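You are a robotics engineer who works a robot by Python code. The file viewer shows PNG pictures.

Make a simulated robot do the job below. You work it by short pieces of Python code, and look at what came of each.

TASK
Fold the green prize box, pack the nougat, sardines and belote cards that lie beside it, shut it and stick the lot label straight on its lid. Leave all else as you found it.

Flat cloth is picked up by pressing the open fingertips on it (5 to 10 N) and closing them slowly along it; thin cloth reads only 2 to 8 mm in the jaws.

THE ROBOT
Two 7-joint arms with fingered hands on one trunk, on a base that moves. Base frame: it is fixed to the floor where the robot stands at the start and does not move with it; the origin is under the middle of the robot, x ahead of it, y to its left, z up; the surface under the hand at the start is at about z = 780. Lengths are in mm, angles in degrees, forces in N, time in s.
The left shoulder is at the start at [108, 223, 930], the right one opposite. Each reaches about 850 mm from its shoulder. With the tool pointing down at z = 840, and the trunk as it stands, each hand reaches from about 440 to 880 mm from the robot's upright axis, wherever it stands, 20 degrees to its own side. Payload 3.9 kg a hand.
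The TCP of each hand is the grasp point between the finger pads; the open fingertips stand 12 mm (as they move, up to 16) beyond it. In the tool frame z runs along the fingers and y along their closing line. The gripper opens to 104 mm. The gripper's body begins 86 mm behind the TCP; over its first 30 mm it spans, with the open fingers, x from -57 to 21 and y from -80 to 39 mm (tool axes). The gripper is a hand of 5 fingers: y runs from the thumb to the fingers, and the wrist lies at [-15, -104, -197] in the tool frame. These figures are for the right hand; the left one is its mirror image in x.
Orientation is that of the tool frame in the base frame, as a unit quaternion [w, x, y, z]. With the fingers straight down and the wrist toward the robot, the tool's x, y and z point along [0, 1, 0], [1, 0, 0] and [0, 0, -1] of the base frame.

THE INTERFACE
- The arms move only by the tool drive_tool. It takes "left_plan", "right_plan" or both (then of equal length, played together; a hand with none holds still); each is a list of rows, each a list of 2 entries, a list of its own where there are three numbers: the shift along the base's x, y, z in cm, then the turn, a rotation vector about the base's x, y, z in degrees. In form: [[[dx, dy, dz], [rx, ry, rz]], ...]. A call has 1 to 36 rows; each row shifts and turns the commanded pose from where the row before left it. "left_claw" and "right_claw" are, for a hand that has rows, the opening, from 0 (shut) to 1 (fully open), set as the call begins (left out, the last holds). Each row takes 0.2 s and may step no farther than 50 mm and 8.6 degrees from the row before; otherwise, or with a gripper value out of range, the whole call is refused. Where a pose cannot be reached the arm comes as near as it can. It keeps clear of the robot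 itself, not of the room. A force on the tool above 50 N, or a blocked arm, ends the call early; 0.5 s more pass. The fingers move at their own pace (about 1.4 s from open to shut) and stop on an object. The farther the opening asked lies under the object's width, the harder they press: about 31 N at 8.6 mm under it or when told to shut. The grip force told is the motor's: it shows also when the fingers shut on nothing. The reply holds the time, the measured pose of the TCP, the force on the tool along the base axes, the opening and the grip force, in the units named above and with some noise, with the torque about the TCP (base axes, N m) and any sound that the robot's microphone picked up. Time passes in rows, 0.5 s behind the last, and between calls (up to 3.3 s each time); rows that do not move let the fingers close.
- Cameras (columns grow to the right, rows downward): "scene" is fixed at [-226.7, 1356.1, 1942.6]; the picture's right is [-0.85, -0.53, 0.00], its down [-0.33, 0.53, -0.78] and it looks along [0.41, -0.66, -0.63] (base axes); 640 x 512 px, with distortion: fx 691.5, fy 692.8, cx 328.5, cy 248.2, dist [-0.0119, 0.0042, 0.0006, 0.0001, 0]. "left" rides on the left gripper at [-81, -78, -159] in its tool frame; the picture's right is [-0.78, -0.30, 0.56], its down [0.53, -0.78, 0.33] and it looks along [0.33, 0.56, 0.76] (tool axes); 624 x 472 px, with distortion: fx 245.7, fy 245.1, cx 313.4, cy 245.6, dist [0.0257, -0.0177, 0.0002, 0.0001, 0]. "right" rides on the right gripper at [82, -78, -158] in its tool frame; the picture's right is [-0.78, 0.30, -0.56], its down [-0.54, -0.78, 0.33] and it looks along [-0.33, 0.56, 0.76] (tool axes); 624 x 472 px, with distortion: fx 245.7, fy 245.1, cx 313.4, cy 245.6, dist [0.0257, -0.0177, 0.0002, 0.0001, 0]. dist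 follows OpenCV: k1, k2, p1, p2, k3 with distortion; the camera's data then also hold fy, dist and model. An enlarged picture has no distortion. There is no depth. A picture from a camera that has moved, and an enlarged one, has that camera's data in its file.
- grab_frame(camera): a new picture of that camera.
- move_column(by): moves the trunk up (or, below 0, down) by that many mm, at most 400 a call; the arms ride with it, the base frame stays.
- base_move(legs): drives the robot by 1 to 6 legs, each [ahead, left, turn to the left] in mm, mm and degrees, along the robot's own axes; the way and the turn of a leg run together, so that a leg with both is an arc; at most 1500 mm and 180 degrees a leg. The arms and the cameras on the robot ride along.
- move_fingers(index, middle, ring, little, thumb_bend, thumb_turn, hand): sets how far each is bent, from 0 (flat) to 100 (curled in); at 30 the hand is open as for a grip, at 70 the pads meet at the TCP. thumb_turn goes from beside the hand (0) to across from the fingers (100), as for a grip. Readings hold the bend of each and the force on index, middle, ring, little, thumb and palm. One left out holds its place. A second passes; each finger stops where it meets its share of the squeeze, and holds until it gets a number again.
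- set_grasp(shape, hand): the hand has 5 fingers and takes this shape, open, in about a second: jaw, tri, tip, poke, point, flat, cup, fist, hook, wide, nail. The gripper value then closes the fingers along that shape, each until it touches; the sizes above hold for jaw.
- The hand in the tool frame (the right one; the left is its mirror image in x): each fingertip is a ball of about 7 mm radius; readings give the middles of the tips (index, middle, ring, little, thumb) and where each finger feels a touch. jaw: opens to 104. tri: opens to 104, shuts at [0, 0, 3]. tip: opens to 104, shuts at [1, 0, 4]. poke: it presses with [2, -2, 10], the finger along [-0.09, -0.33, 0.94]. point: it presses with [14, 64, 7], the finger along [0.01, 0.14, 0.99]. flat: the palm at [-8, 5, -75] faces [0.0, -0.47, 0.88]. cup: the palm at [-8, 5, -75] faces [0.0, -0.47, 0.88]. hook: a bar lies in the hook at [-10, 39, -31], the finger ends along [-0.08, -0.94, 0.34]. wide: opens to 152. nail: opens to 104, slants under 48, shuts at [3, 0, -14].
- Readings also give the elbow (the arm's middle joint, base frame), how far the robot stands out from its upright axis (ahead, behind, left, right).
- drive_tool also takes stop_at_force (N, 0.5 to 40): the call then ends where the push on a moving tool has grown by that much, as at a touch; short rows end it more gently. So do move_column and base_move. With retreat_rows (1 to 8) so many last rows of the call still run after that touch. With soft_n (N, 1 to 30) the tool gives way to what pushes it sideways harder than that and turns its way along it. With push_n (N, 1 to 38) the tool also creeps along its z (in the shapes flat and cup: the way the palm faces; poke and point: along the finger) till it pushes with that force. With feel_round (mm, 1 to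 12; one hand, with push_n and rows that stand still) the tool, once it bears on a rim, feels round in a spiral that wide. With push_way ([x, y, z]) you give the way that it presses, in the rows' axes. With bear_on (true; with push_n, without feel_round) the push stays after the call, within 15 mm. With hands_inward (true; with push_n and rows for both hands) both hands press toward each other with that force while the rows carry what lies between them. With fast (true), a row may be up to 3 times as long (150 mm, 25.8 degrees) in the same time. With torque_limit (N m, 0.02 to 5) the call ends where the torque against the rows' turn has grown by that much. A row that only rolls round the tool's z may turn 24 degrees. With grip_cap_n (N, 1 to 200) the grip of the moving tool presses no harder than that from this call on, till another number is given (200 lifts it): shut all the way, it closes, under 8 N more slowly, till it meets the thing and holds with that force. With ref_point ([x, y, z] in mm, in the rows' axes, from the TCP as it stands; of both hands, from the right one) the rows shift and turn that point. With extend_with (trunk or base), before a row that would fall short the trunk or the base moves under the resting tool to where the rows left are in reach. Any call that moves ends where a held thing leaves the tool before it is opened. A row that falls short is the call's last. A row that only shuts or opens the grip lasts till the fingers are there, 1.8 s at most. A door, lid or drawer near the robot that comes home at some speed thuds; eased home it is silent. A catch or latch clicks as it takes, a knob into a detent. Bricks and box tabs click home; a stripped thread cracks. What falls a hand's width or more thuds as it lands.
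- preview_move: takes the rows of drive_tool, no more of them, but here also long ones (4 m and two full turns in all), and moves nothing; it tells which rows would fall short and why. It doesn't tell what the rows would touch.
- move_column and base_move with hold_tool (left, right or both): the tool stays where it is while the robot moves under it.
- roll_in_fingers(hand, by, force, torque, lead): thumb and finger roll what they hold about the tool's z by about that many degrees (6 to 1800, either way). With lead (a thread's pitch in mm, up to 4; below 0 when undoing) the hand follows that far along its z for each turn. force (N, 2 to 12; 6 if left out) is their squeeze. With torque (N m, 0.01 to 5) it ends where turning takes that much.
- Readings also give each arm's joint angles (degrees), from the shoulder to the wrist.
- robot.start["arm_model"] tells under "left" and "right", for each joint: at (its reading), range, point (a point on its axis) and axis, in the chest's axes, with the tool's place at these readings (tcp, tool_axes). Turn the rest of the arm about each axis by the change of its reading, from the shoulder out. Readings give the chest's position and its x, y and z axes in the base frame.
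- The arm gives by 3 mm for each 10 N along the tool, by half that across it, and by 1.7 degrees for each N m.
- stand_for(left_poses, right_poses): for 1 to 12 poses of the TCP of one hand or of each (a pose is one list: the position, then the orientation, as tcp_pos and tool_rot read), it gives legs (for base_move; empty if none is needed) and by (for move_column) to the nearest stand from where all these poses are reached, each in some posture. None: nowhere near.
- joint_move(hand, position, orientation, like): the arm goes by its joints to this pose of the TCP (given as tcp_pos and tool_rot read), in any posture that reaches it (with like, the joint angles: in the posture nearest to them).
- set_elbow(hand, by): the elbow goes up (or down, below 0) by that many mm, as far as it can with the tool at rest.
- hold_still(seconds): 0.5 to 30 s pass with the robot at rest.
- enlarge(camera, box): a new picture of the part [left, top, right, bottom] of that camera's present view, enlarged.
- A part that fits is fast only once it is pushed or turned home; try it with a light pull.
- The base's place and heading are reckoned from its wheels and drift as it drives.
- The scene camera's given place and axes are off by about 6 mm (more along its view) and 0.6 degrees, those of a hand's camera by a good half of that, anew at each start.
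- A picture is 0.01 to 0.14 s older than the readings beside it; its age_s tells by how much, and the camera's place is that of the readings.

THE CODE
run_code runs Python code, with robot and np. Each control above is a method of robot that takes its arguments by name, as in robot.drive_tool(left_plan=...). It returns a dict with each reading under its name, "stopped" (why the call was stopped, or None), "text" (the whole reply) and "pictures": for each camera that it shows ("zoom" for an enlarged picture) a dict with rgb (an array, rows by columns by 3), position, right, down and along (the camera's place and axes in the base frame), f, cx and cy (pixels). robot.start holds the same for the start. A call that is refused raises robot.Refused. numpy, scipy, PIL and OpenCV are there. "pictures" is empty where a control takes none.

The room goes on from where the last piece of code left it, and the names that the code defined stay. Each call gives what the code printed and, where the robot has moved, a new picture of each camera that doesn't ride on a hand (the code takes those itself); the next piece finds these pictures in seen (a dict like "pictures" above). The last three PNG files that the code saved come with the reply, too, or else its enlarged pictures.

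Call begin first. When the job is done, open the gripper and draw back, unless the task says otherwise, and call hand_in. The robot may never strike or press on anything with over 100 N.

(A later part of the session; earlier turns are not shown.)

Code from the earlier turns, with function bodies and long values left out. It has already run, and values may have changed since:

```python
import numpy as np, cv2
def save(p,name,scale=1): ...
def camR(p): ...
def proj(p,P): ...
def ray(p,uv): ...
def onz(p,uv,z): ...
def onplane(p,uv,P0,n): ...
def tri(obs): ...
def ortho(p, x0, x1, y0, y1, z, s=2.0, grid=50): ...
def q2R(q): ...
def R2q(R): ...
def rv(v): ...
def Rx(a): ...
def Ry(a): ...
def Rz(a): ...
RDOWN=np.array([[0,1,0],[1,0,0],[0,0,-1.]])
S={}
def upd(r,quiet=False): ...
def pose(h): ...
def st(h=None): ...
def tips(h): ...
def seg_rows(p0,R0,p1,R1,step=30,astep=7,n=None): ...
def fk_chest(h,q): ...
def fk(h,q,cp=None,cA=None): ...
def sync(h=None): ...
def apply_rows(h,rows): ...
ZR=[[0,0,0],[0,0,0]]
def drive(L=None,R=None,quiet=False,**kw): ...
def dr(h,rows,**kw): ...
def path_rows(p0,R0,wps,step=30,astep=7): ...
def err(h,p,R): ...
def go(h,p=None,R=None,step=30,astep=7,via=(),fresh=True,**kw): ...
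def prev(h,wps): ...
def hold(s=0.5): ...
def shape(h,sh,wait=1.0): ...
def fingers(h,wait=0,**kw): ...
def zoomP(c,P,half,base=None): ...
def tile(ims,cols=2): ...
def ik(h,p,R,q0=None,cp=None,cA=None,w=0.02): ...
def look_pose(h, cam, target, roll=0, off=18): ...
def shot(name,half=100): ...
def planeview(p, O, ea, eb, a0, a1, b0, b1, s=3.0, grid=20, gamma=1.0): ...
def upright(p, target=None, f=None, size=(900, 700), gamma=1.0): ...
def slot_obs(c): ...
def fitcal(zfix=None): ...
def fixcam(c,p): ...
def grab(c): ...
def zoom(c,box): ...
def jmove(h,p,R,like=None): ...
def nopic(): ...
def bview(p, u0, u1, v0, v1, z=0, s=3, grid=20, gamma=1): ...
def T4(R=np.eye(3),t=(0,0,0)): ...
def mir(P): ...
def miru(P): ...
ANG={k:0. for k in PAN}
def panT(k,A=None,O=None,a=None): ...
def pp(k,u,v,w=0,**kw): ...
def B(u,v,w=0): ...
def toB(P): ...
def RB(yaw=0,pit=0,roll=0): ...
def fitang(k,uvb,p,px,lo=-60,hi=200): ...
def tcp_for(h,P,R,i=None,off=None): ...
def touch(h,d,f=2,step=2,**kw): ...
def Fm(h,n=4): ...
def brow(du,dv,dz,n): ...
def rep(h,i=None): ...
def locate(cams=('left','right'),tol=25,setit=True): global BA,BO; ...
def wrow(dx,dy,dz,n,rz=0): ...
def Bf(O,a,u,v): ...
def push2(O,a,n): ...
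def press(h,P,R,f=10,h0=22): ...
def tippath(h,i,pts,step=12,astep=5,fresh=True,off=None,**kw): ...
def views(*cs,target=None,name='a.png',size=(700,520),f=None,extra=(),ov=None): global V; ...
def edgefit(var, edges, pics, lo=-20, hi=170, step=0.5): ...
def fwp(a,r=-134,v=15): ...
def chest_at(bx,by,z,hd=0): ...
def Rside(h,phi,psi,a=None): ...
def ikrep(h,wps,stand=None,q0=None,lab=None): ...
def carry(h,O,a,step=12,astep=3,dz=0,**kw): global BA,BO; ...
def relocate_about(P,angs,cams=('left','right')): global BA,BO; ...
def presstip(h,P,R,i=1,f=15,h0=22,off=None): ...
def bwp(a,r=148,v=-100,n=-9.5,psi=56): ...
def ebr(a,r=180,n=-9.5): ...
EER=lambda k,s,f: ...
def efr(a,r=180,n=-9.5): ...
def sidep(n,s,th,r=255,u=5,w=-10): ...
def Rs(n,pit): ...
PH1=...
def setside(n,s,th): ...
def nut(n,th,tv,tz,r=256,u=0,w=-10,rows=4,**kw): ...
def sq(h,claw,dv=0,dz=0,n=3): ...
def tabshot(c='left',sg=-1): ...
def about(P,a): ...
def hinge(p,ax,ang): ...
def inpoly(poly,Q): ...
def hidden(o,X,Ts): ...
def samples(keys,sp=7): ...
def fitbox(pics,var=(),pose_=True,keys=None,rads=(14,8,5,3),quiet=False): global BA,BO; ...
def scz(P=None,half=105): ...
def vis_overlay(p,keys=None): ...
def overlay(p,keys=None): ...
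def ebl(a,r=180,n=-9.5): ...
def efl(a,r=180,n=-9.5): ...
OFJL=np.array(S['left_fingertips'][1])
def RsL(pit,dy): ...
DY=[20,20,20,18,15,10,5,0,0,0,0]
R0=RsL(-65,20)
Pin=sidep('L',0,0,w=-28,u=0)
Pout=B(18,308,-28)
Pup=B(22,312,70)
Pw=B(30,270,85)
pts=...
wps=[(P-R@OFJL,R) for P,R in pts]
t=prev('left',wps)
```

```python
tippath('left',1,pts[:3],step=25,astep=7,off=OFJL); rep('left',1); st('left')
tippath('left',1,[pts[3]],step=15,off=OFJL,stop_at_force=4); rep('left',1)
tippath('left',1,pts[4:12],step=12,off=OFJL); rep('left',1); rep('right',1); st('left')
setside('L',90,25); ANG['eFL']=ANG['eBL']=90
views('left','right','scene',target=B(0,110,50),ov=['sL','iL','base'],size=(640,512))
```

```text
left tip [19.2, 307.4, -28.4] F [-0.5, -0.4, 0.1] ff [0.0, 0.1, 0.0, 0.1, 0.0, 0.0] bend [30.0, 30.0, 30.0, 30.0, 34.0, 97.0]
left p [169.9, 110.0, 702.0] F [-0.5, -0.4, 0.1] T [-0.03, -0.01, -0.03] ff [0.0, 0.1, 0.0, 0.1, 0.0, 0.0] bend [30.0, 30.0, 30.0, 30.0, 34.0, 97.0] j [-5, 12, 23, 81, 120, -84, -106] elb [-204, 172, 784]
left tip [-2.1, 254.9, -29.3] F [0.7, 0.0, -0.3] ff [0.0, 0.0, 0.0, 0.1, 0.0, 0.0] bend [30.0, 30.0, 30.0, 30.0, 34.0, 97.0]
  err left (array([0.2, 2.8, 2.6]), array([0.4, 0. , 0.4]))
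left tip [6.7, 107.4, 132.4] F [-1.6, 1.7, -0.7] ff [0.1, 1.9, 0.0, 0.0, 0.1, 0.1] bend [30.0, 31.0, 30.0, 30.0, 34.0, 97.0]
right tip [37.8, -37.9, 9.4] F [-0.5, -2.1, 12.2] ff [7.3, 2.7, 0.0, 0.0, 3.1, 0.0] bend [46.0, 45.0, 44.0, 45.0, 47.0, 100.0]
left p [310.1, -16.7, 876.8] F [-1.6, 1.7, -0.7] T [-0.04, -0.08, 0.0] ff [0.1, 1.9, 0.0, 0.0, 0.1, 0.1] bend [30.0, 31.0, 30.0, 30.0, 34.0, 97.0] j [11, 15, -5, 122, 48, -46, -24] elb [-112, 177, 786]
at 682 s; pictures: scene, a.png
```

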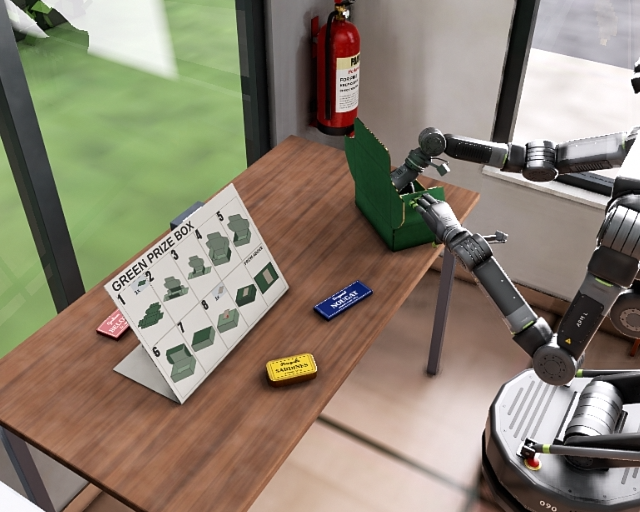

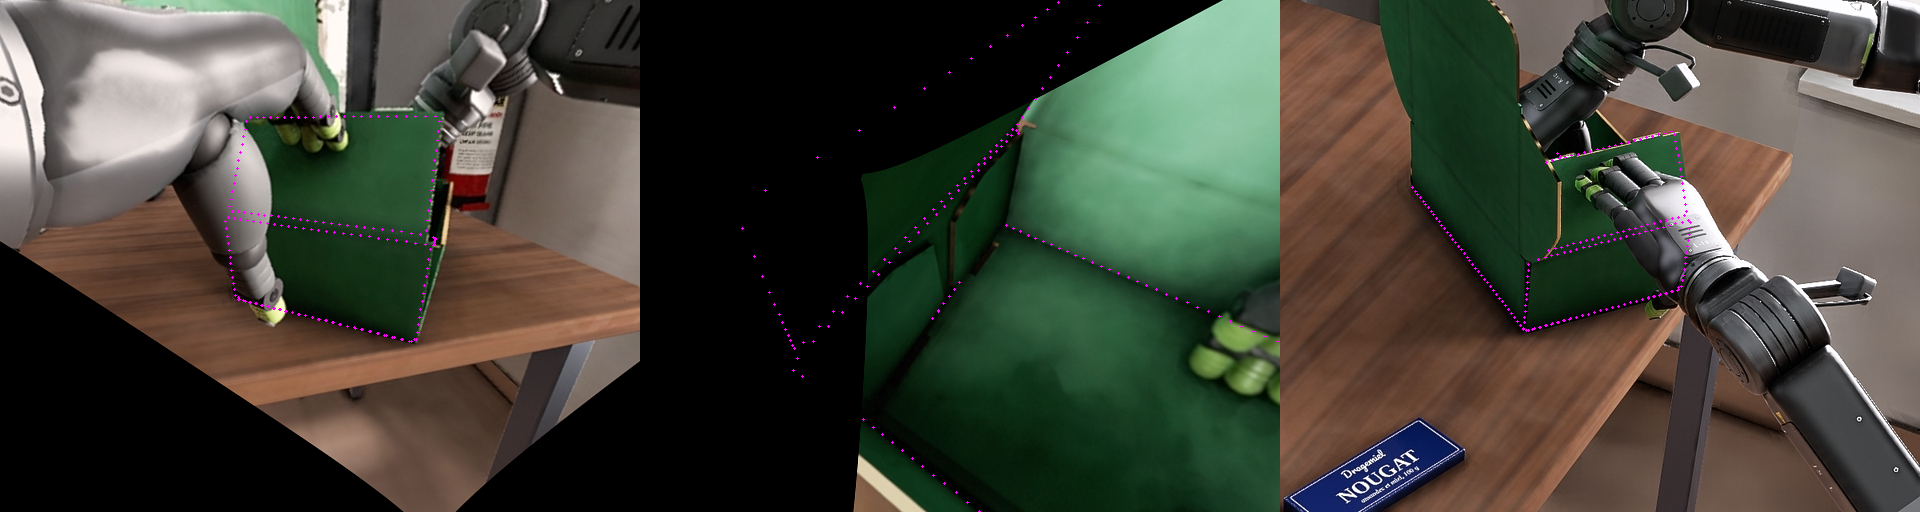

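```python
tippath('left',1,[(sidep('L',s,th,r=258),Rs('L',pit)) for s,th,pit in [(90,45,-42),(90,65,-38),(90,85,-34)]],step=6,off=OFJL); rep('left',1)
for th,tv,tz in [(100,148,34),(115,139,36),(130,136,36),(145,134,33),(158,133.5,29)]:
    r=nut('L',th,tv,tz,u=5,r=257)
    if max(S['left_finger forces'])>6: break
setside('L',90,th)
views('left','right','scene',target=B(0,110,40),ov=['sL','iL','base'],size=(640,512))
```

```text
left tip [3.3, 62.0, 92.4] F [0.0, -0.3, 1.6] ff [0.1, 1.8, 0.0, 0.0, 0.0, 0.0] bend [31.0, 30.0, 30.0, 30.0, 34.0, 97.0]
th 100 claw 0.8 pit -27 open 83.4 F [-0.29, -0.27, 2.06] ff [1.1, 0.5, 0.1, 0.1, 0.0, 0.0] tips [[6.0, 60.0, 76.0], [-6.0, 149.0, 31.0]]
th 115 claw 0.64 pit -20 open 68.1 F [0.67, -1.04, 1.89] ff [0.9, 0.9, 0.0, 0.0, 0.0, 0.0] tips [[5.0, 62.0, 63.0], [-6.0, 138.0, 35.0]]
th 130 claw 0.53 pit -12 open 54.5 F [1.66, -0.21, 1.2] ff [0.9, 1.3, 0.0, 0.1, 0.0, 0.1] tips [[4.0, 67.0, 50.0], [-6.0, 136.0, 38.0]]
th 145 claw 0.41 pit -5 open 43.1 F [0.92, -1.6, 1.34] ff [1.0, 1.6, 0.1, 0.0, 0.0, 0.1] tips [[6.0, 77.0, 36.0], [-5.0, 136.0, 32.0]]
th 158 claw 0.32 pit -1 open 27.5 F [0.63, 0.26, 0.74] ff [1.2, 0.7, 0.0, 0.0, 1.6, 0.0] tips [[3.0, 91.0, 29.0], [-7.0, 130.0, 30.0]]
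at 693 s; pictures: scene, a.png
```

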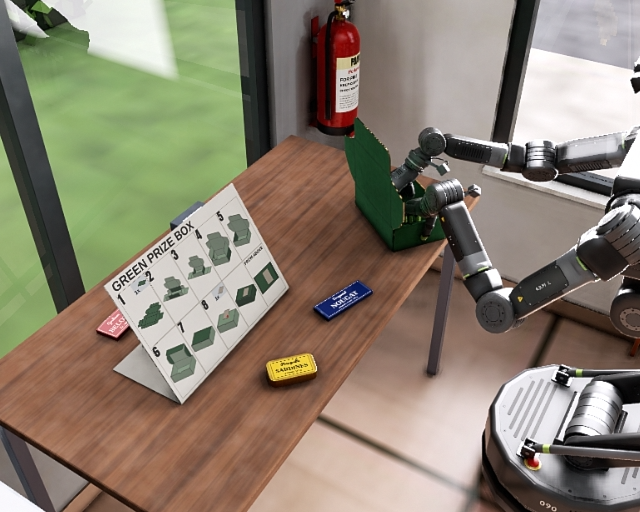

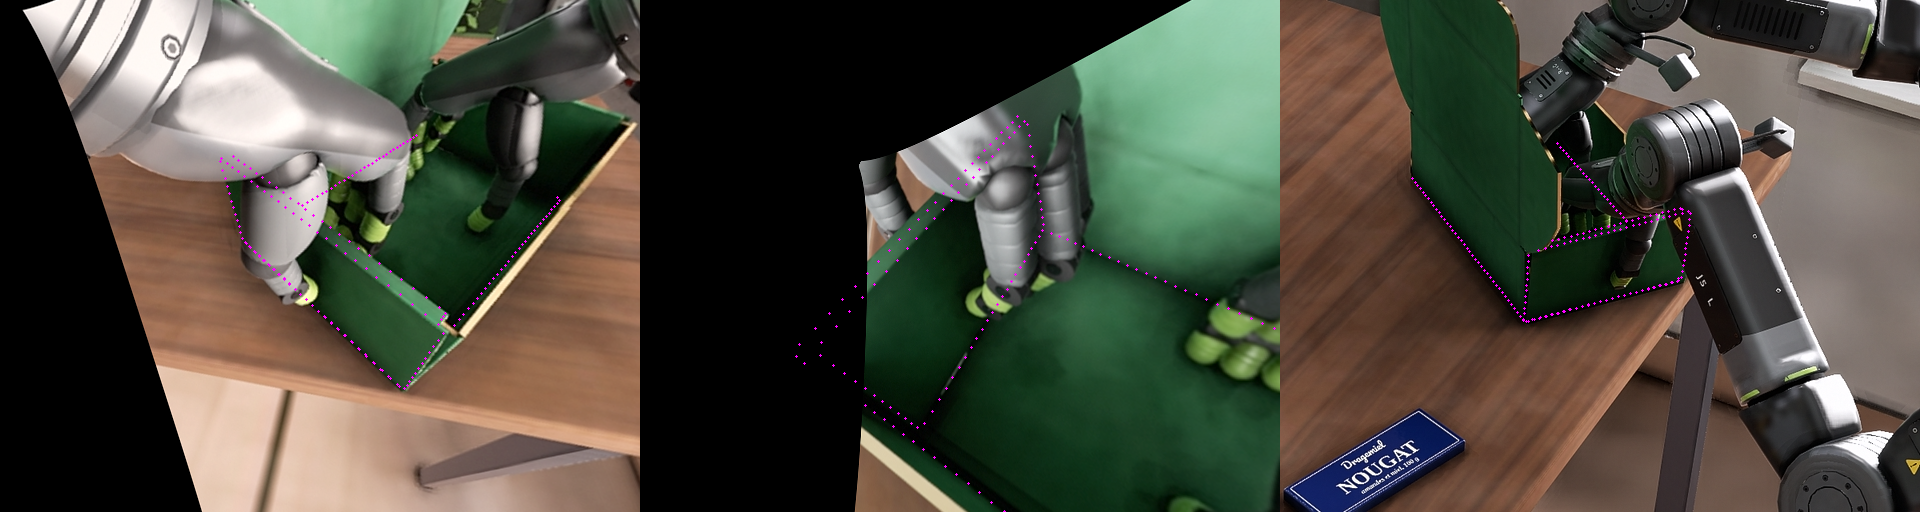

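```python
for claw,dv,dz in [(0.23,4,0),(0.17,3,1),(0.12,2,0.5),(0.09,0.5,0)]:
    r=sq('left',claw,dv,dz)
    if 'heard' in r: break
save(tile([tabshot('right',1),upright(grab('left'),B(0,110,40),size=(640,512),gamma=.8)]),'a.png')
```

```text
claw 0.23 open 25.0 F [ 0.3 -3.6  0. ] ff [3.6, 2.3, 0.3, 0.0, 2.4, 0.0] tcp [ -5.7 115.   33.2] tips [[5.0, 94.0, 30.0], [-5.0, 130.0, 31.0]]
claw 0.17 open 22.6 F [ 1.4 -6.7  0. ] ff [8.3, 5.9, 1.7, 0.8, 10.5, 0.0] tcp [ -7.5 114.7  32.6] tips [[3.0, 95.0, 29.0], [-7.0, 128.0, 30.0]]
SOUND heard click, click
>> heard: click, click
claw 0.12 open 10.7 F [ 0.3 -1.2 -0. ] ff [0.9, 1.0, 0.1, 0.5, 0.6, 0.1] tcp [ -6.2 119.9  33.6] tips [[5.0, 107.0, 30.0], [-7.0, 130.0, 31.0]]
at 698 s; pictures: scene, a.png
```

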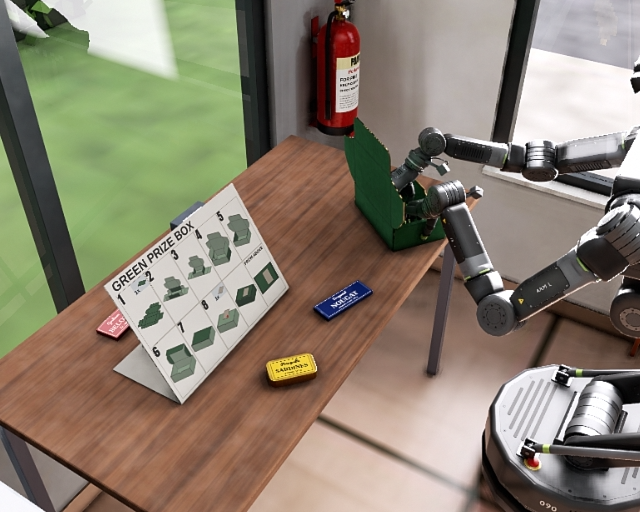

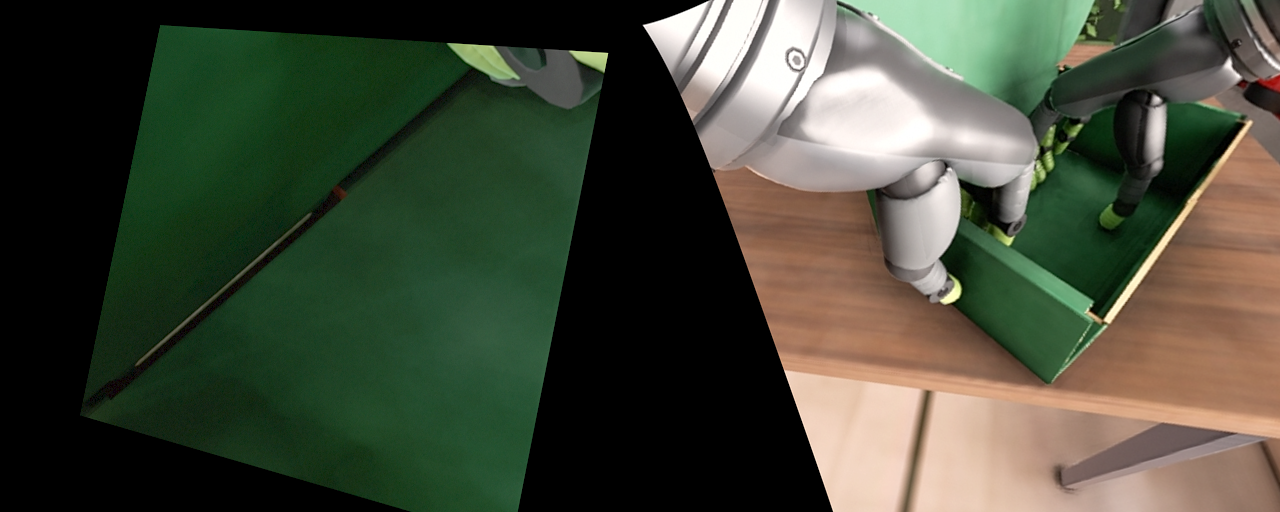

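```python
setside('L',90,180)
sync('right'); dr('right',wrow(0,0,125,5)); go('right',(280,-400,1000),Rz(25)@Ry(-10)@RDOWN,via=[(B(-110,-80,170),RB(-10,0))])
r=dr('left',[ZR]*4,claw=0,grip_cap_n=22); rep('left',1)
fitbox([scz(),grab('right'),grab('left')],var=('fw','bw'),rads=(10,5,3))
carry('left',(420,-95),25); fitbox([scz(),grab('right'),grab('left')],rads=(20,10,5,3)); st('left')
carry('left',(410,-95),1); fitbox([scz(),grab('right'),grab('left')],rads=(20,10,5,3)); st('left')
views('left','right','scene',target=B(0,0,60),ov=[],size=(640,512))
```

```text
STOPPED: stopped in row 3 (right hand): the held thing left the tool; the commanded pose is now the measured one
left tip [4.5, 111.4, 31.4] F [0.1, 0.3, 0.0] ff [13.3, 6.4, 1.1, 0.2, 20.2, 0.0] bend [68.0, 70.0, 70.0, 71.0, 67.0, 100.0]
fit [436.6 -90.4] 61.5 {'fw': 87.4, 'bw': 87.1} n 950 med 1.49
fit [419.9 -95.2] 25.2 {} n 1126 med 1.39
left p [369.9, 10.8, 817.2] F [0.3, -0.8, -0.1] T [0.01, 0.0, 0.03] ff [12.6, 5.2, 2.3, 0.2, 20.3, 0.0] bend [69.0, 70.0, 71.0, 71.0, 67.0, 100.0] j [52, 19, -21, 79, 62, -91, -47] elb [79, 191, 898]
fit [410.2 -95.3] 2.4 {} n 1021 med 1.21
left p [406.4, 19.2, 818.1] F [-0.1, 0.4, 0.3] T [-0.04, 0.01, 0.0] ff [12.4, 5.0, 2.3, 0.0, 19.6, 0.0] bend [69.0, 70.0, 71.0, 71.0, 67.0, 100.0] j [68, 13, -26, 46, 69, -98, -80] elb [134, 167, 965]
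at 711 s; pictures: scene, a.png
```

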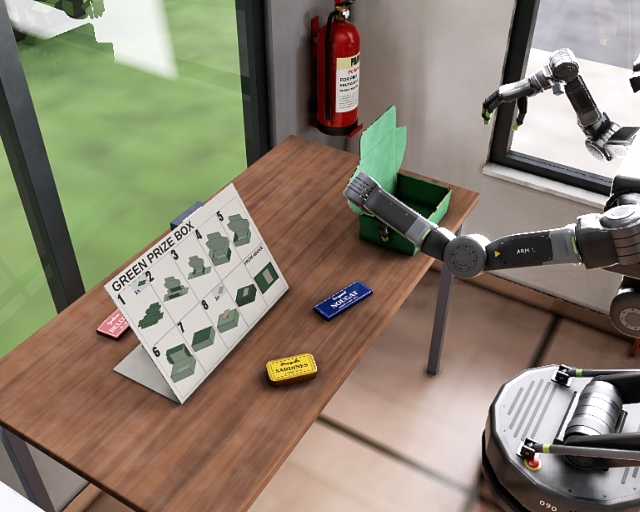

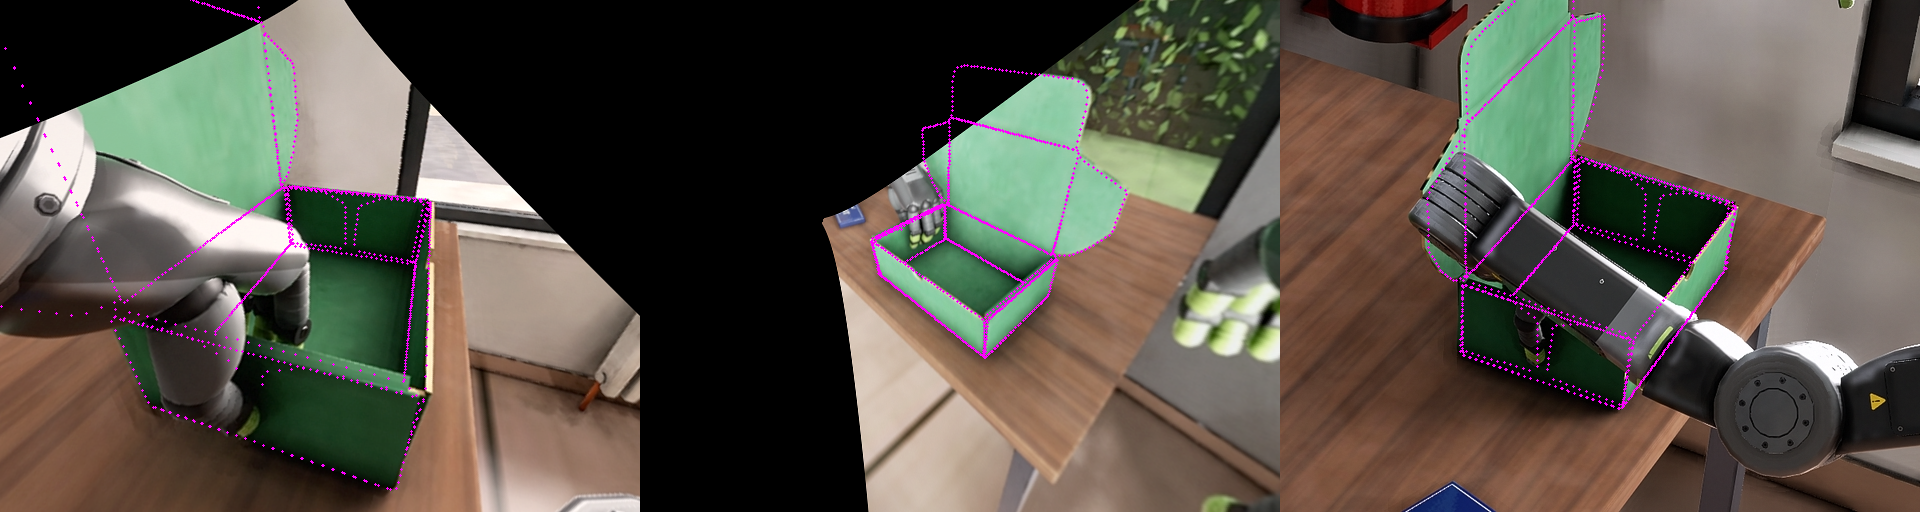

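```python
dr('left',[ZR]*5,claw=0.4,grip_cap_n=200); sync('left'); dr('left',wrow(0,0,85,4)); print(pose('left')[0])
go('left',(340,160,960),Rz(-40)@RDOWN); dr('left',[ZR]*3,claw=1.0)
r=upd(robot.base_move(legs=[[90,140,0]])); sync(); print(S['robot x, y, heading'])
go('left',(430,330,950),Rz(0)@RDOWN); st()
b=grab('left'); N1=zoomP('left',(390,272,795),110,b); S1=zoomP('left',(385,505,805),80,b)
go('left',(400,540,930),Rz(-35)@RDOWN); st('left')
b=grab('left'); N2=zoomP('left',(390,272,795),80,b); S2=zoomP('left',(385,505,805),110,b)
save(tile([N1,N2,S1,S2]),'a.png')
```

```text
[407.   21.8 902.2]
[-107.2, 11.5, -0.4]
left p [428.8, 329.0, 950.6] F [-0.3, -0.5, 0.4] T [-0.01, 0.02, -0.01] ff [0.0, 0.1, 0.1, 0.1, 0.0, 0.0] bend [30.0, 30.0, 30.0, 30.0, 35.0, 97.0] j [52, 39, -13, 107, 41, -103, 21] elb [131, 440, 934]
right p [366.3, -261.8, 1000.3] F [-0.2, -0.7, 0.2] T [0.03, 0.0, 0.02] ff [0.0, 0.0, 0.0, 0.0, 0.1, 0.1] bend [44.0, 44.0, 44.0, 44.0, 45.0, 99.0] j [46, 45, -4, 121, 63, -97, 10] elb [99, -444, 938]
left p [402.0, 541.2, 929.8] F [-0.4, 0.0, 0.0] T [0.0, 0.01, 0.03] ff [0.0, 0.0, 0.1, 0.0, 0.0, 0.0] bend [30.0, 30.0, 30.0, 30.0, 35.0, 97.0] j [52, 56, 0, 68, 72, -97, -46] elb [81, 508, 986]
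at 730 s; pictures: scene, a.png
```

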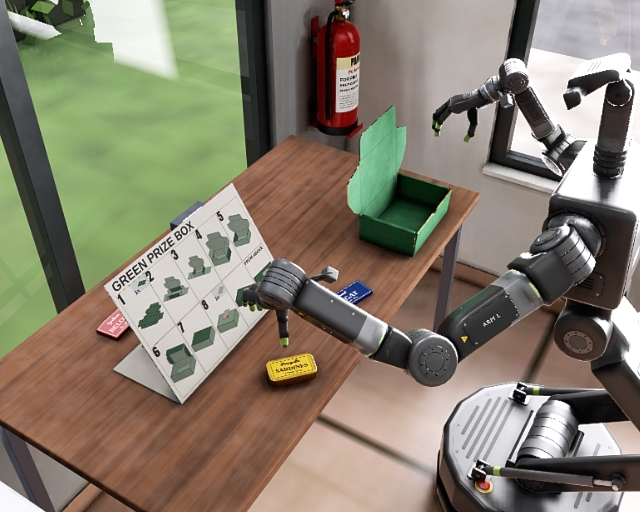

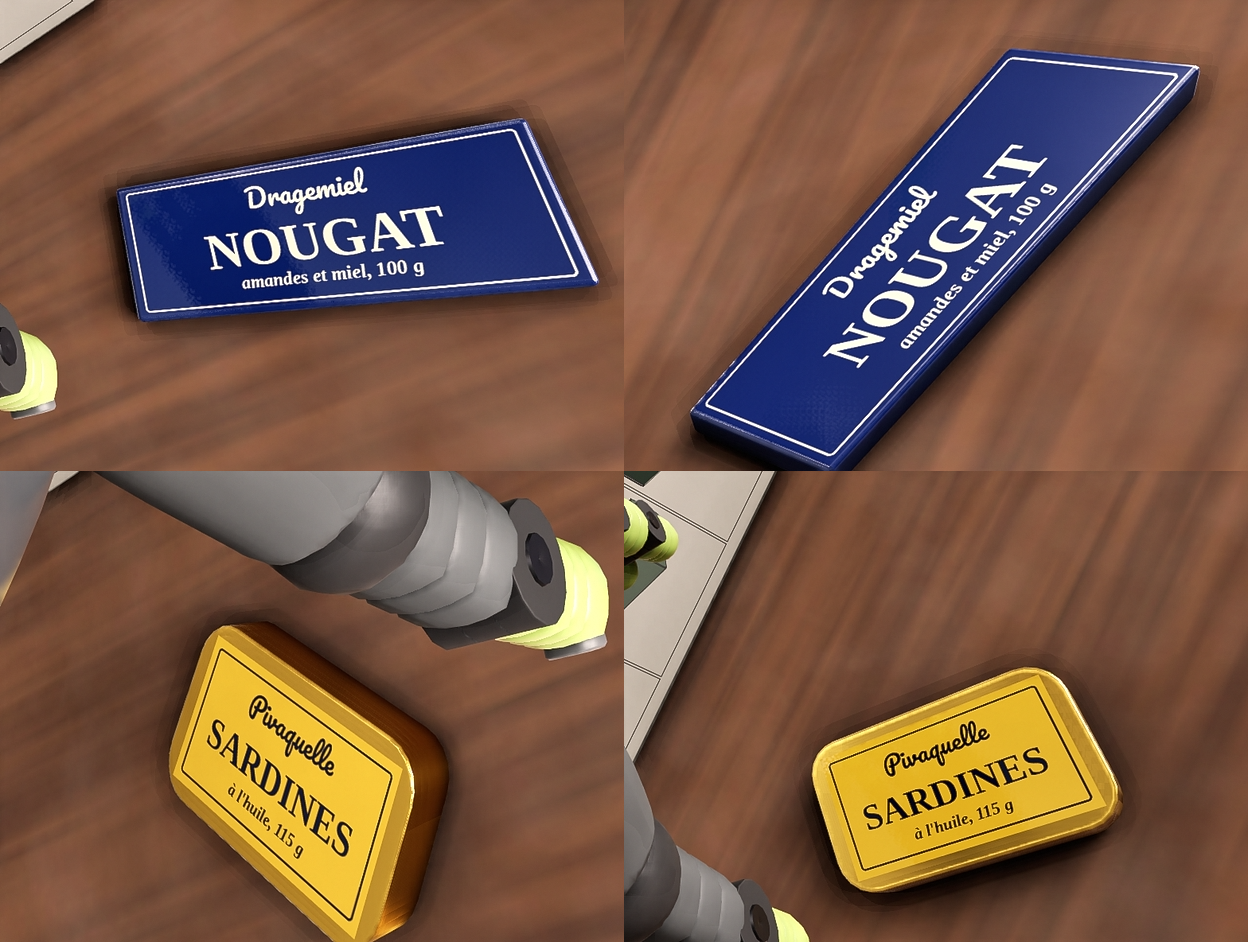

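```python
def tr(a,b,pairs):
    out=[]
    for x,y in pairs:
        X,e=tri([(a,x),(b,y)]); print(X.round(1),np.round(e[0],1)); out.append(X)
    return np.array(out)
PN=tr(N1,N2,[((126,194),(707-624,404)),((518,126),(1013-624,58)),((580,276),(1188-624,72)),((147,311),(823-624,455))])
PS=tr(S1,S2,[((219,654-471),(833-624,776-471)),((393,769-471),(1036-624,687-471)),((353,920-471),(1094-624,802-471)),((187,777-471),(879-624,869-471))])
zn,zs_=PN[:,2].mean(),PS[:,2].mean()
save(tile([ortho(N1,330,460,180,370,zn,4,20),ortho(S2,320,450,430,580,zs_,4,20)]),'a.png')
```

```text
[435.3 330.8 790.2] 0.7
[395.5 193.5 787.3] 0.5
[348.1 209.  789.6] 0.8
[390.7 344.9 790.7] 0.8
[413.9 549.1 798.7] 1.6
[359.  481.5 799.8] 1.7
[326.4 510.3 799.6] 1.0
[379.9 570.1 802.3] 2.0
at 730 s; pictures: a.png
```

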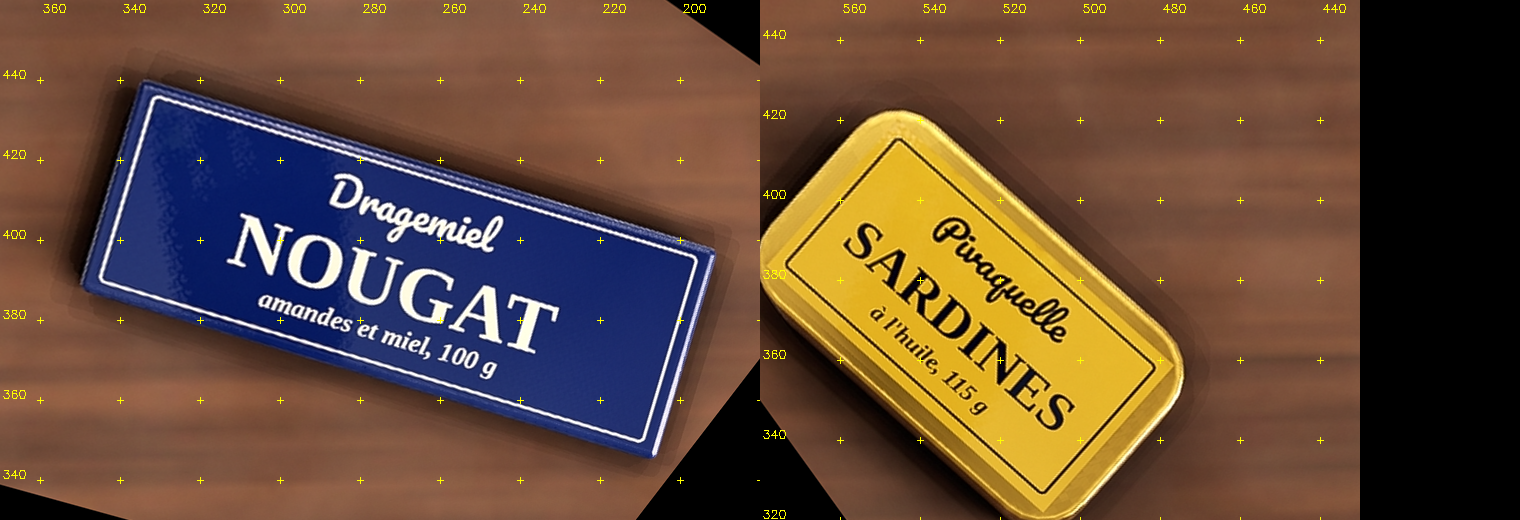

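```python
Rn=Rz(-16.5)@RDOWN; cn=np.array([392.5,270.5,0])
go('left',cn+[0,0,900],Rn); shape('left','tri',0.5); dr('left',[ZR]*3,claw=0.75); print(S['left_fingertips'],S['left_opening'])
fitbox([scz(),grab('right'),grab('left')],var=('fw','bw'),rads=(12,6,3))
go('left',cn+[0,0,808],Rn,step=20); 
b=grab('left'); z=zoomP('left',cn+[0,0,790],120,b); im=ortho(z,330,460,180,370,790,4,20)
for t in tips('left')[[0,1,4]]: cv2.circle(im,(int((370-t[1])*4),int((460-t[0])*4)),28,(255,0,0),1)
save(im,'a.png'); print(tips('left').round(1))
```

```text
[[-9.0, 45.0, 4.4], [9.2, 45.6, 4.3], [24.5, -7.9, -55.1], [36.2, -7.8, -60.8], [0.3, -46.6, 3.4]] 77.8
fit [408.6 -93.6] 2.3 {'fw': 89.6, 'bw': 85.3} n 924 med 1.07
[[433.1 249.3 802.8]
 [439.  266.6 802.8]
 [392.5 296.9 862.3]
 [396.  308.1 868. ]
 [348.2 284.8 804.1]]
at 740 s; pictures: scene, a.png
```

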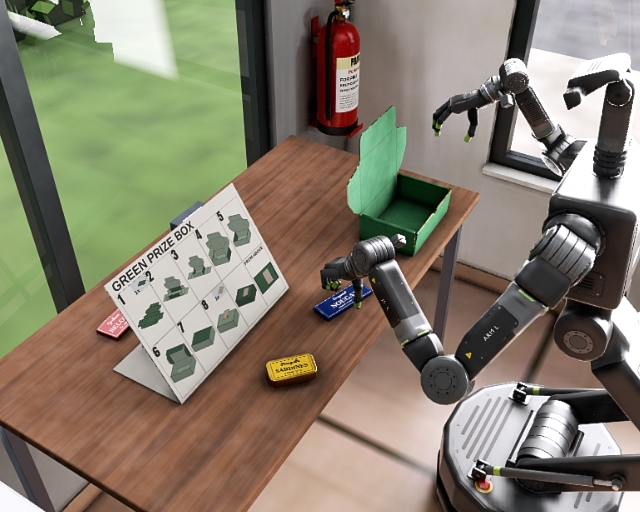

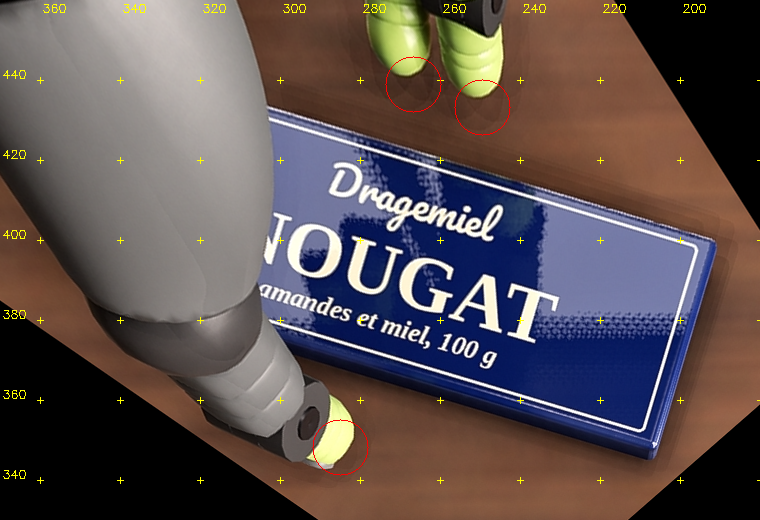

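```python
dr('left',[ZR]*3,claw=0.66)
touch('left',(0,0,-25),2); print(tips('left').round(1)[[0,1,4]],S.get('left_touch'))
r=dr('left',[ZR]*6,claw=0.3,grip_cap_n=12,push_n=2); print(S['left_opening'],S['left_finger forces'],tips('left').round(1)[[0,1,4]],S.get('left_touch'))
sync('left'); r=dr('left',wrow(0,0,24,4)+[ZR]*4); print(S['left_opening'],S['left_finger forces'],r['left_mean force'])
save(tile([upright(grab('left'),cn+[0,0,815],size=(700,512)),zoomP('scene',cn+[0,0,830],55)]),'a.png')
```

```text
STOPPED: stopped in row 10 (left hand): the force on the tool changed by as much as was asked; the commanded pose now lies on the row's line, as far along as the tool got
[[429.4 250.9 787.2]
 [433.4 268.1 787.3]
 [351.6 284.3 788.8]] [None, [12.8, 40.2, 11.4], None, None, None]
48.8 [6.3, 7.5, 0.0, 0.1, 11.2, 0.0] [[420.5 253.5 786.9]
 [425.3 270.4 788.1]
 [359.5 280.8 788.1]] [[-8.8, 26.6, 3.9], [9.4, 27.9, 6.2], None, None, [-0.4, -28.1, 3.3]]
48.4 [5.8, 5.8, 0.1, 0.1, 11.4, 0.0] [-0.12, 0.22, -0.93]
at 748 s; pictures: scene, a.png
```

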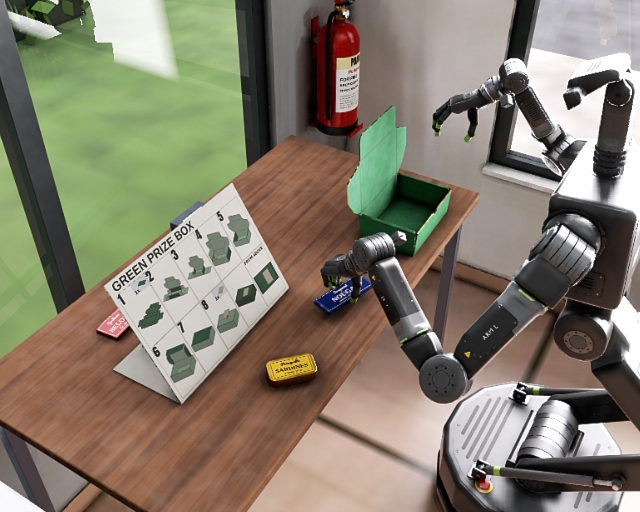

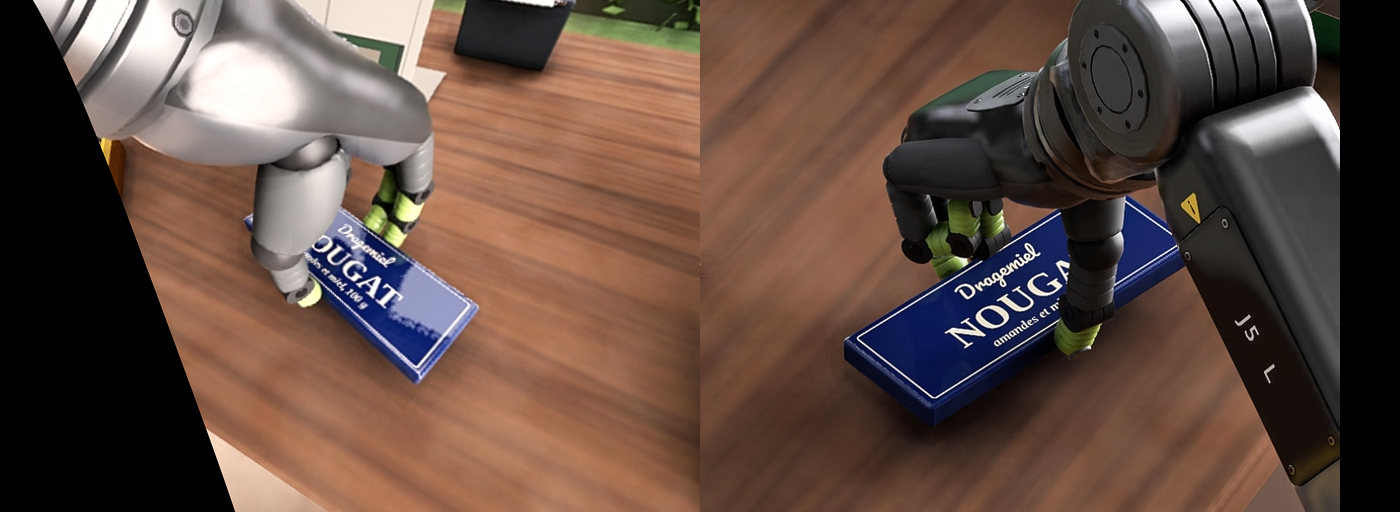

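```python
go('right',(330,-400,960),Rz(50)@Ry(-5)@RDOWN)
go('left',B(-5,0,130),RB(0,0),via=[((392,260,915),None)],step=25,astep=4); print(S['left_opening'],S['left_finger forces']); st('left')
fitbox([scz(),grab('right'),grab('left')],var=('fw','bw'),rads=(8,5,3))
go('left',B(20,0,40),RB(0,0),via=[(B(18,0,110),RB(0,0))],step=15); 
views('left','right',target=B(20,0,30),size=(700,512))
```

```text
48.9 [5.8, 5.4, 0.0, 0.0, 11.0, 0.0]
left p [403.0, -92.6, 912.3] F [-0.3, -0.3, -1.0] T [0.0, 0.0, 0.02] ff [5.8, 5.4, 0.0, 0.0, 11.0, 0.0] bend [51.0, 51.0, 100.0, 100.0, 52.0, 100.0] j [79, -3, -68, 88, 32, -104, 74] elb [248, 200, 1009]
fit [409.7 -94.5] 1.9 {'fw': 89.0, 'bw': 85.5} n 960 med 1.19
at 757 s; pictures: scene, a.png
```

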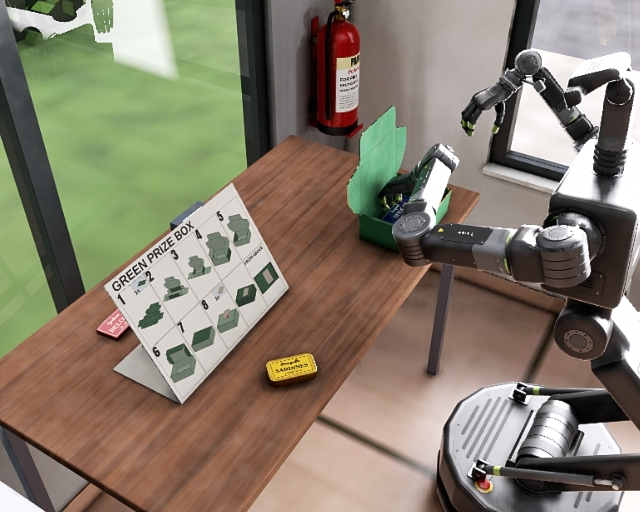

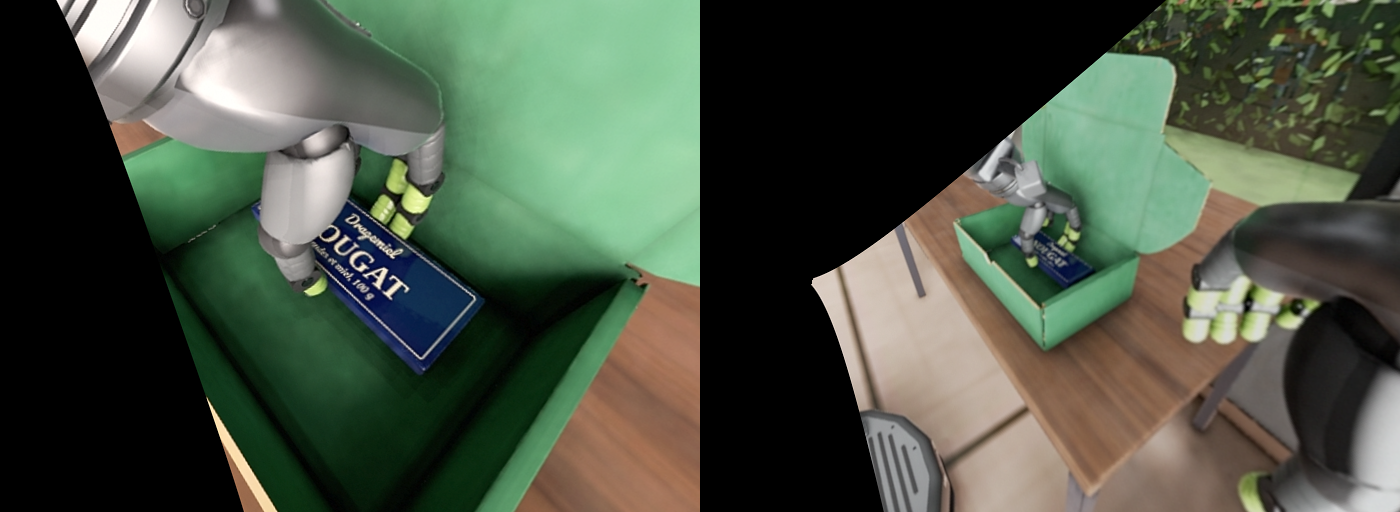

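```python
touch('left',(0,0,-40),1.5); print(toB(pose('left')[0]).round(1),S['left_wrist_force'])
dr('left',[ZR]*4,claw=0.6); sync('left'); dr('left',wrow(0,0,28,3)); print(S['left_opening'])
go('left',B(-12,0,42),RB(0,0),step=10); dr('left',[ZR]*5,claw=0.08,grip_cap_n=200); print(S['left_fingertips'])
go('left',B(-36,0,22),RB(0,0),via=[(B(-36,0,42),None)],step=10); touch('left',(0,0,-20),1.5,quiet=True); sync('left'); dr('left',wrow(0,0,1.5,1)); rep('left',1)
def nview(z=10): return ortho(zoomP('left',B(20,-10,z),150),330,500,-220,30,782.5+z,3,20)
sync('left'); dr('left',brow(32,0,0,8)); rep('left',1)
sync('left'); dr('left',brow(-8,0,0,1)+wrow(0,0,110,5))
fitbox([scz(),grab('right'),grab('left')],var=('fw','bw'),rads=(8,5,3))
save(bview(zoomP('left',B(10,0,10),130),-90,90,-130,130,z=11,s=3,gamma=0.7),'a.png')
```

```text
STOPPED: stopped in row 16 (left hand): the force on the tool changed by as much as was asked; the commanded pose now lies on the row's line, as far along as the tool got
[21.7 -0.6 13. ] [0.7, 0.1, -0.8]
62.7
[[-8.7, 10.1, 3.6], [8.8, 9.8, 4.2], [25.1, -6.6, -54.3], [35.7, -8.3, -61.1], [-0.1, -13.3, 2.4]]
left tip [-25.4, 11.0, 18.3] F [0.5, -0.2, 0.1] ff [0.0, 0.0, 0.1, 0.0, 0.0, 0.0] bend [66.0, 67.0, 95.0, 96.0, 67.0, 100.0]
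left tip [5.1, 9.4, 20.1] F [-1.3, -0.1, 1.5] ff [1.5, 0.1, 0.1, 0.0, 0.1, 0.0] bend [68.0, 67.0, 95.0, 96.0, 67.0, 100.0]
fit [411.7 -92.5] 1.6 {'fw': 90.6, 'bw': 85.5} n 998 med 1.51
at 774 s; pictures: scene, a.png
```

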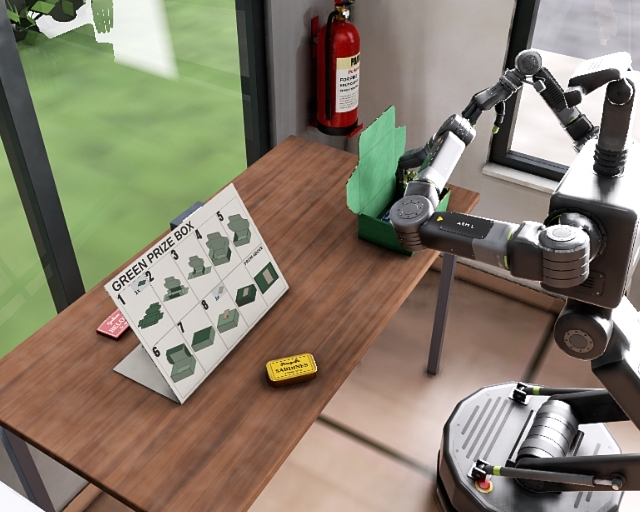

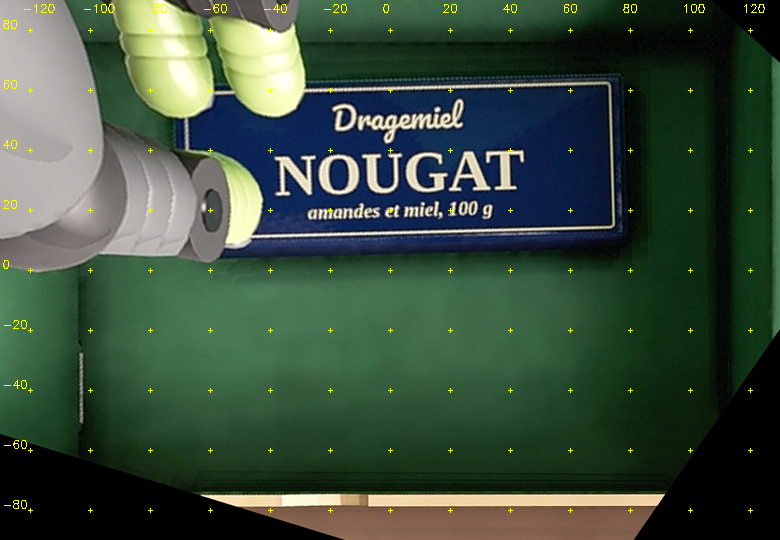

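```python
go('left',B(-26,-2,15),RB(0,0),via=[(B(-26,-2,50),None)],step=15); rep('left',1)
go('left',B(2,-2,14.5),RB(0,0),step=4); rep('left',1)
sync('left'); dr('left',brow(-10,0,0,1)+wrow(0,0,115,5))
im1=bview(zoomP('left',B(10,0,10),130),-90,90,-130,130,z=11,s=2.5,gamma=0.7)
Rs_=Rz(-41.5)@RDOWN; cs=np.array([370,527.5,0])
go('left',cs+[0,0,880],Rs_,via=[((380,150,930),Rz(-15)@RDOWN)],claw=0.85); st('left')
go('left',cs+[0,0,822],Rs_,step=20)
z=zoomP('left',cs+[0,0,800],120); im=ortho(z,310,440,450,600,801,3.5,20)
for t in tips('left')[[0,1,4]]: cv2.circle(im,(int((600-t[1])*3.5),int((440-t[0])*3.5)),24,(255,0,0),1)
save(tile([im1,im]),'a.png')
```

```text
err left (array([ 0.8,  3.1, -1.2]), array([ 0. ,  0. , -0.1]))
left tip [-15.3, 9.8, 9.6] F [-0.6, -0.2, -0.5] ff [0.0, 0.1, 0.0, 0.0, 0.1, 0.0] bend [67.0, 67.0, 95.0, 96.0, 67.0, 100.0]
left tip [13.3, 4.7, 13.0] F [-0.9, -0.6, 1.2] ff [0.1, 1.8, 0.0, 0.0, 0.0, 0.1] bend [67.0, 67.0, 95.0, 96.0, 67.0, 100.0]
left p [369.3, 526.2, 880.8] F [-0.5, -0.1, -0.4] T [0.0, 0.0, 0.01] ff [0.1, 0.0, 0.0, 0.1, 0.0, 0.0] bend [36.0, 36.0, 95.0, 96.0, 37.0, 98.0] j [61, 79, -52, 75, 112, -68, -53] elb [5, 552, 1070]
at 787 s; pictures: scene, a.png
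```

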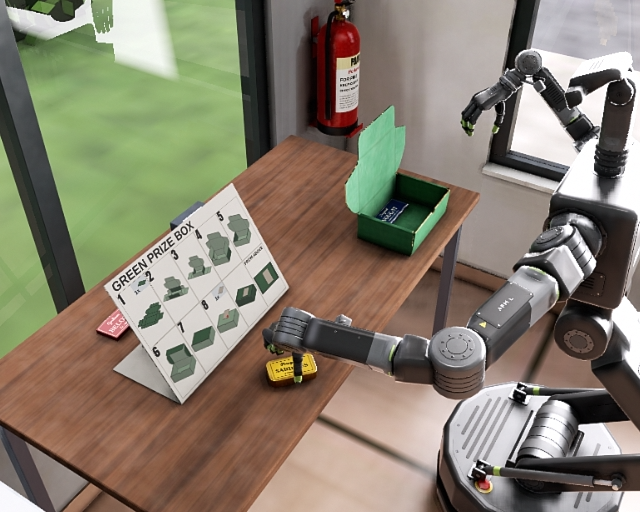

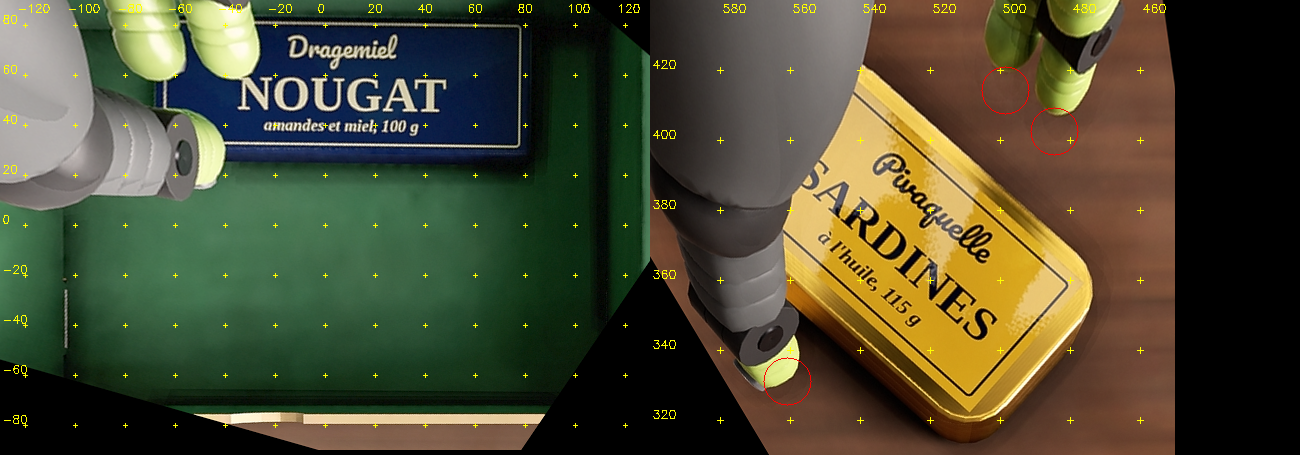

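```python
dr('left',[ZR]*2,claw=0.75)
go('left',cs+[0,0,795],Rs_,step=8,stop_at_force=4); print(tips('left').round(1)[[0,1,4]])
r=dr('left',[ZR]*6,claw=0.3,grip_cap_n=14); print(S['left_opening'],S['left_finger forces'],S.get('left_touch'))
sync('left'); r=dr('left',wrow(0,0,24,4)+[ZR]*4); print(S['left_opening'],S['left_finger forces'],r['left_mean force'])
im1=upright(grab('left'),cs+[0,0,815],size=(640,512))
if S['left_opening']>45 and r['left_mean force'][2]<-0.6:
    go('left',B(-15,0,135),RB(0,0),via=[((370,500,915),None),((380,150,918),Rz(-15)@RDOWN)],step=25,astep=4); print(S['left_opening'],S['left_finger forces'])
    fitbox([scz(),grab('right'),grab('left')],var=('fw','bw'),rads=(8,5,3))
    go('left',B(-21,0,45),RB(0,0),via=[(B(-21,0,115),RB(0,0))],step=15)
views('left','right',target=B(-20,0,30),size=(640,512),extra=[im1])
```

```text
[[399.5 491.5 790.2]
 [411.7 505.1 790.2]
 [336.3 560.5 791. ]]
54.3 [6.4, 6.9, 0.1, 0.1, 13.4, 0.1] [[-9.7, 30.2, 4.5], [8.6, 30.6, 4.3], None, None, [0.4, -29.9, 2.9]]
54.3 [6.3, 6.7, 0.0, 0.0, 13.1, 0.0] [0.1, 0.37, -1.08]
53.7 [6.3, 6.7, 0.1, 0.1, 13.0, 0.0]
fit [417.9 -94. ] 1.4 {'fw': 86.9, 'bw': 86.4} n 1003 med 1.21
at 802 s; pictures: scene, a.png
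```

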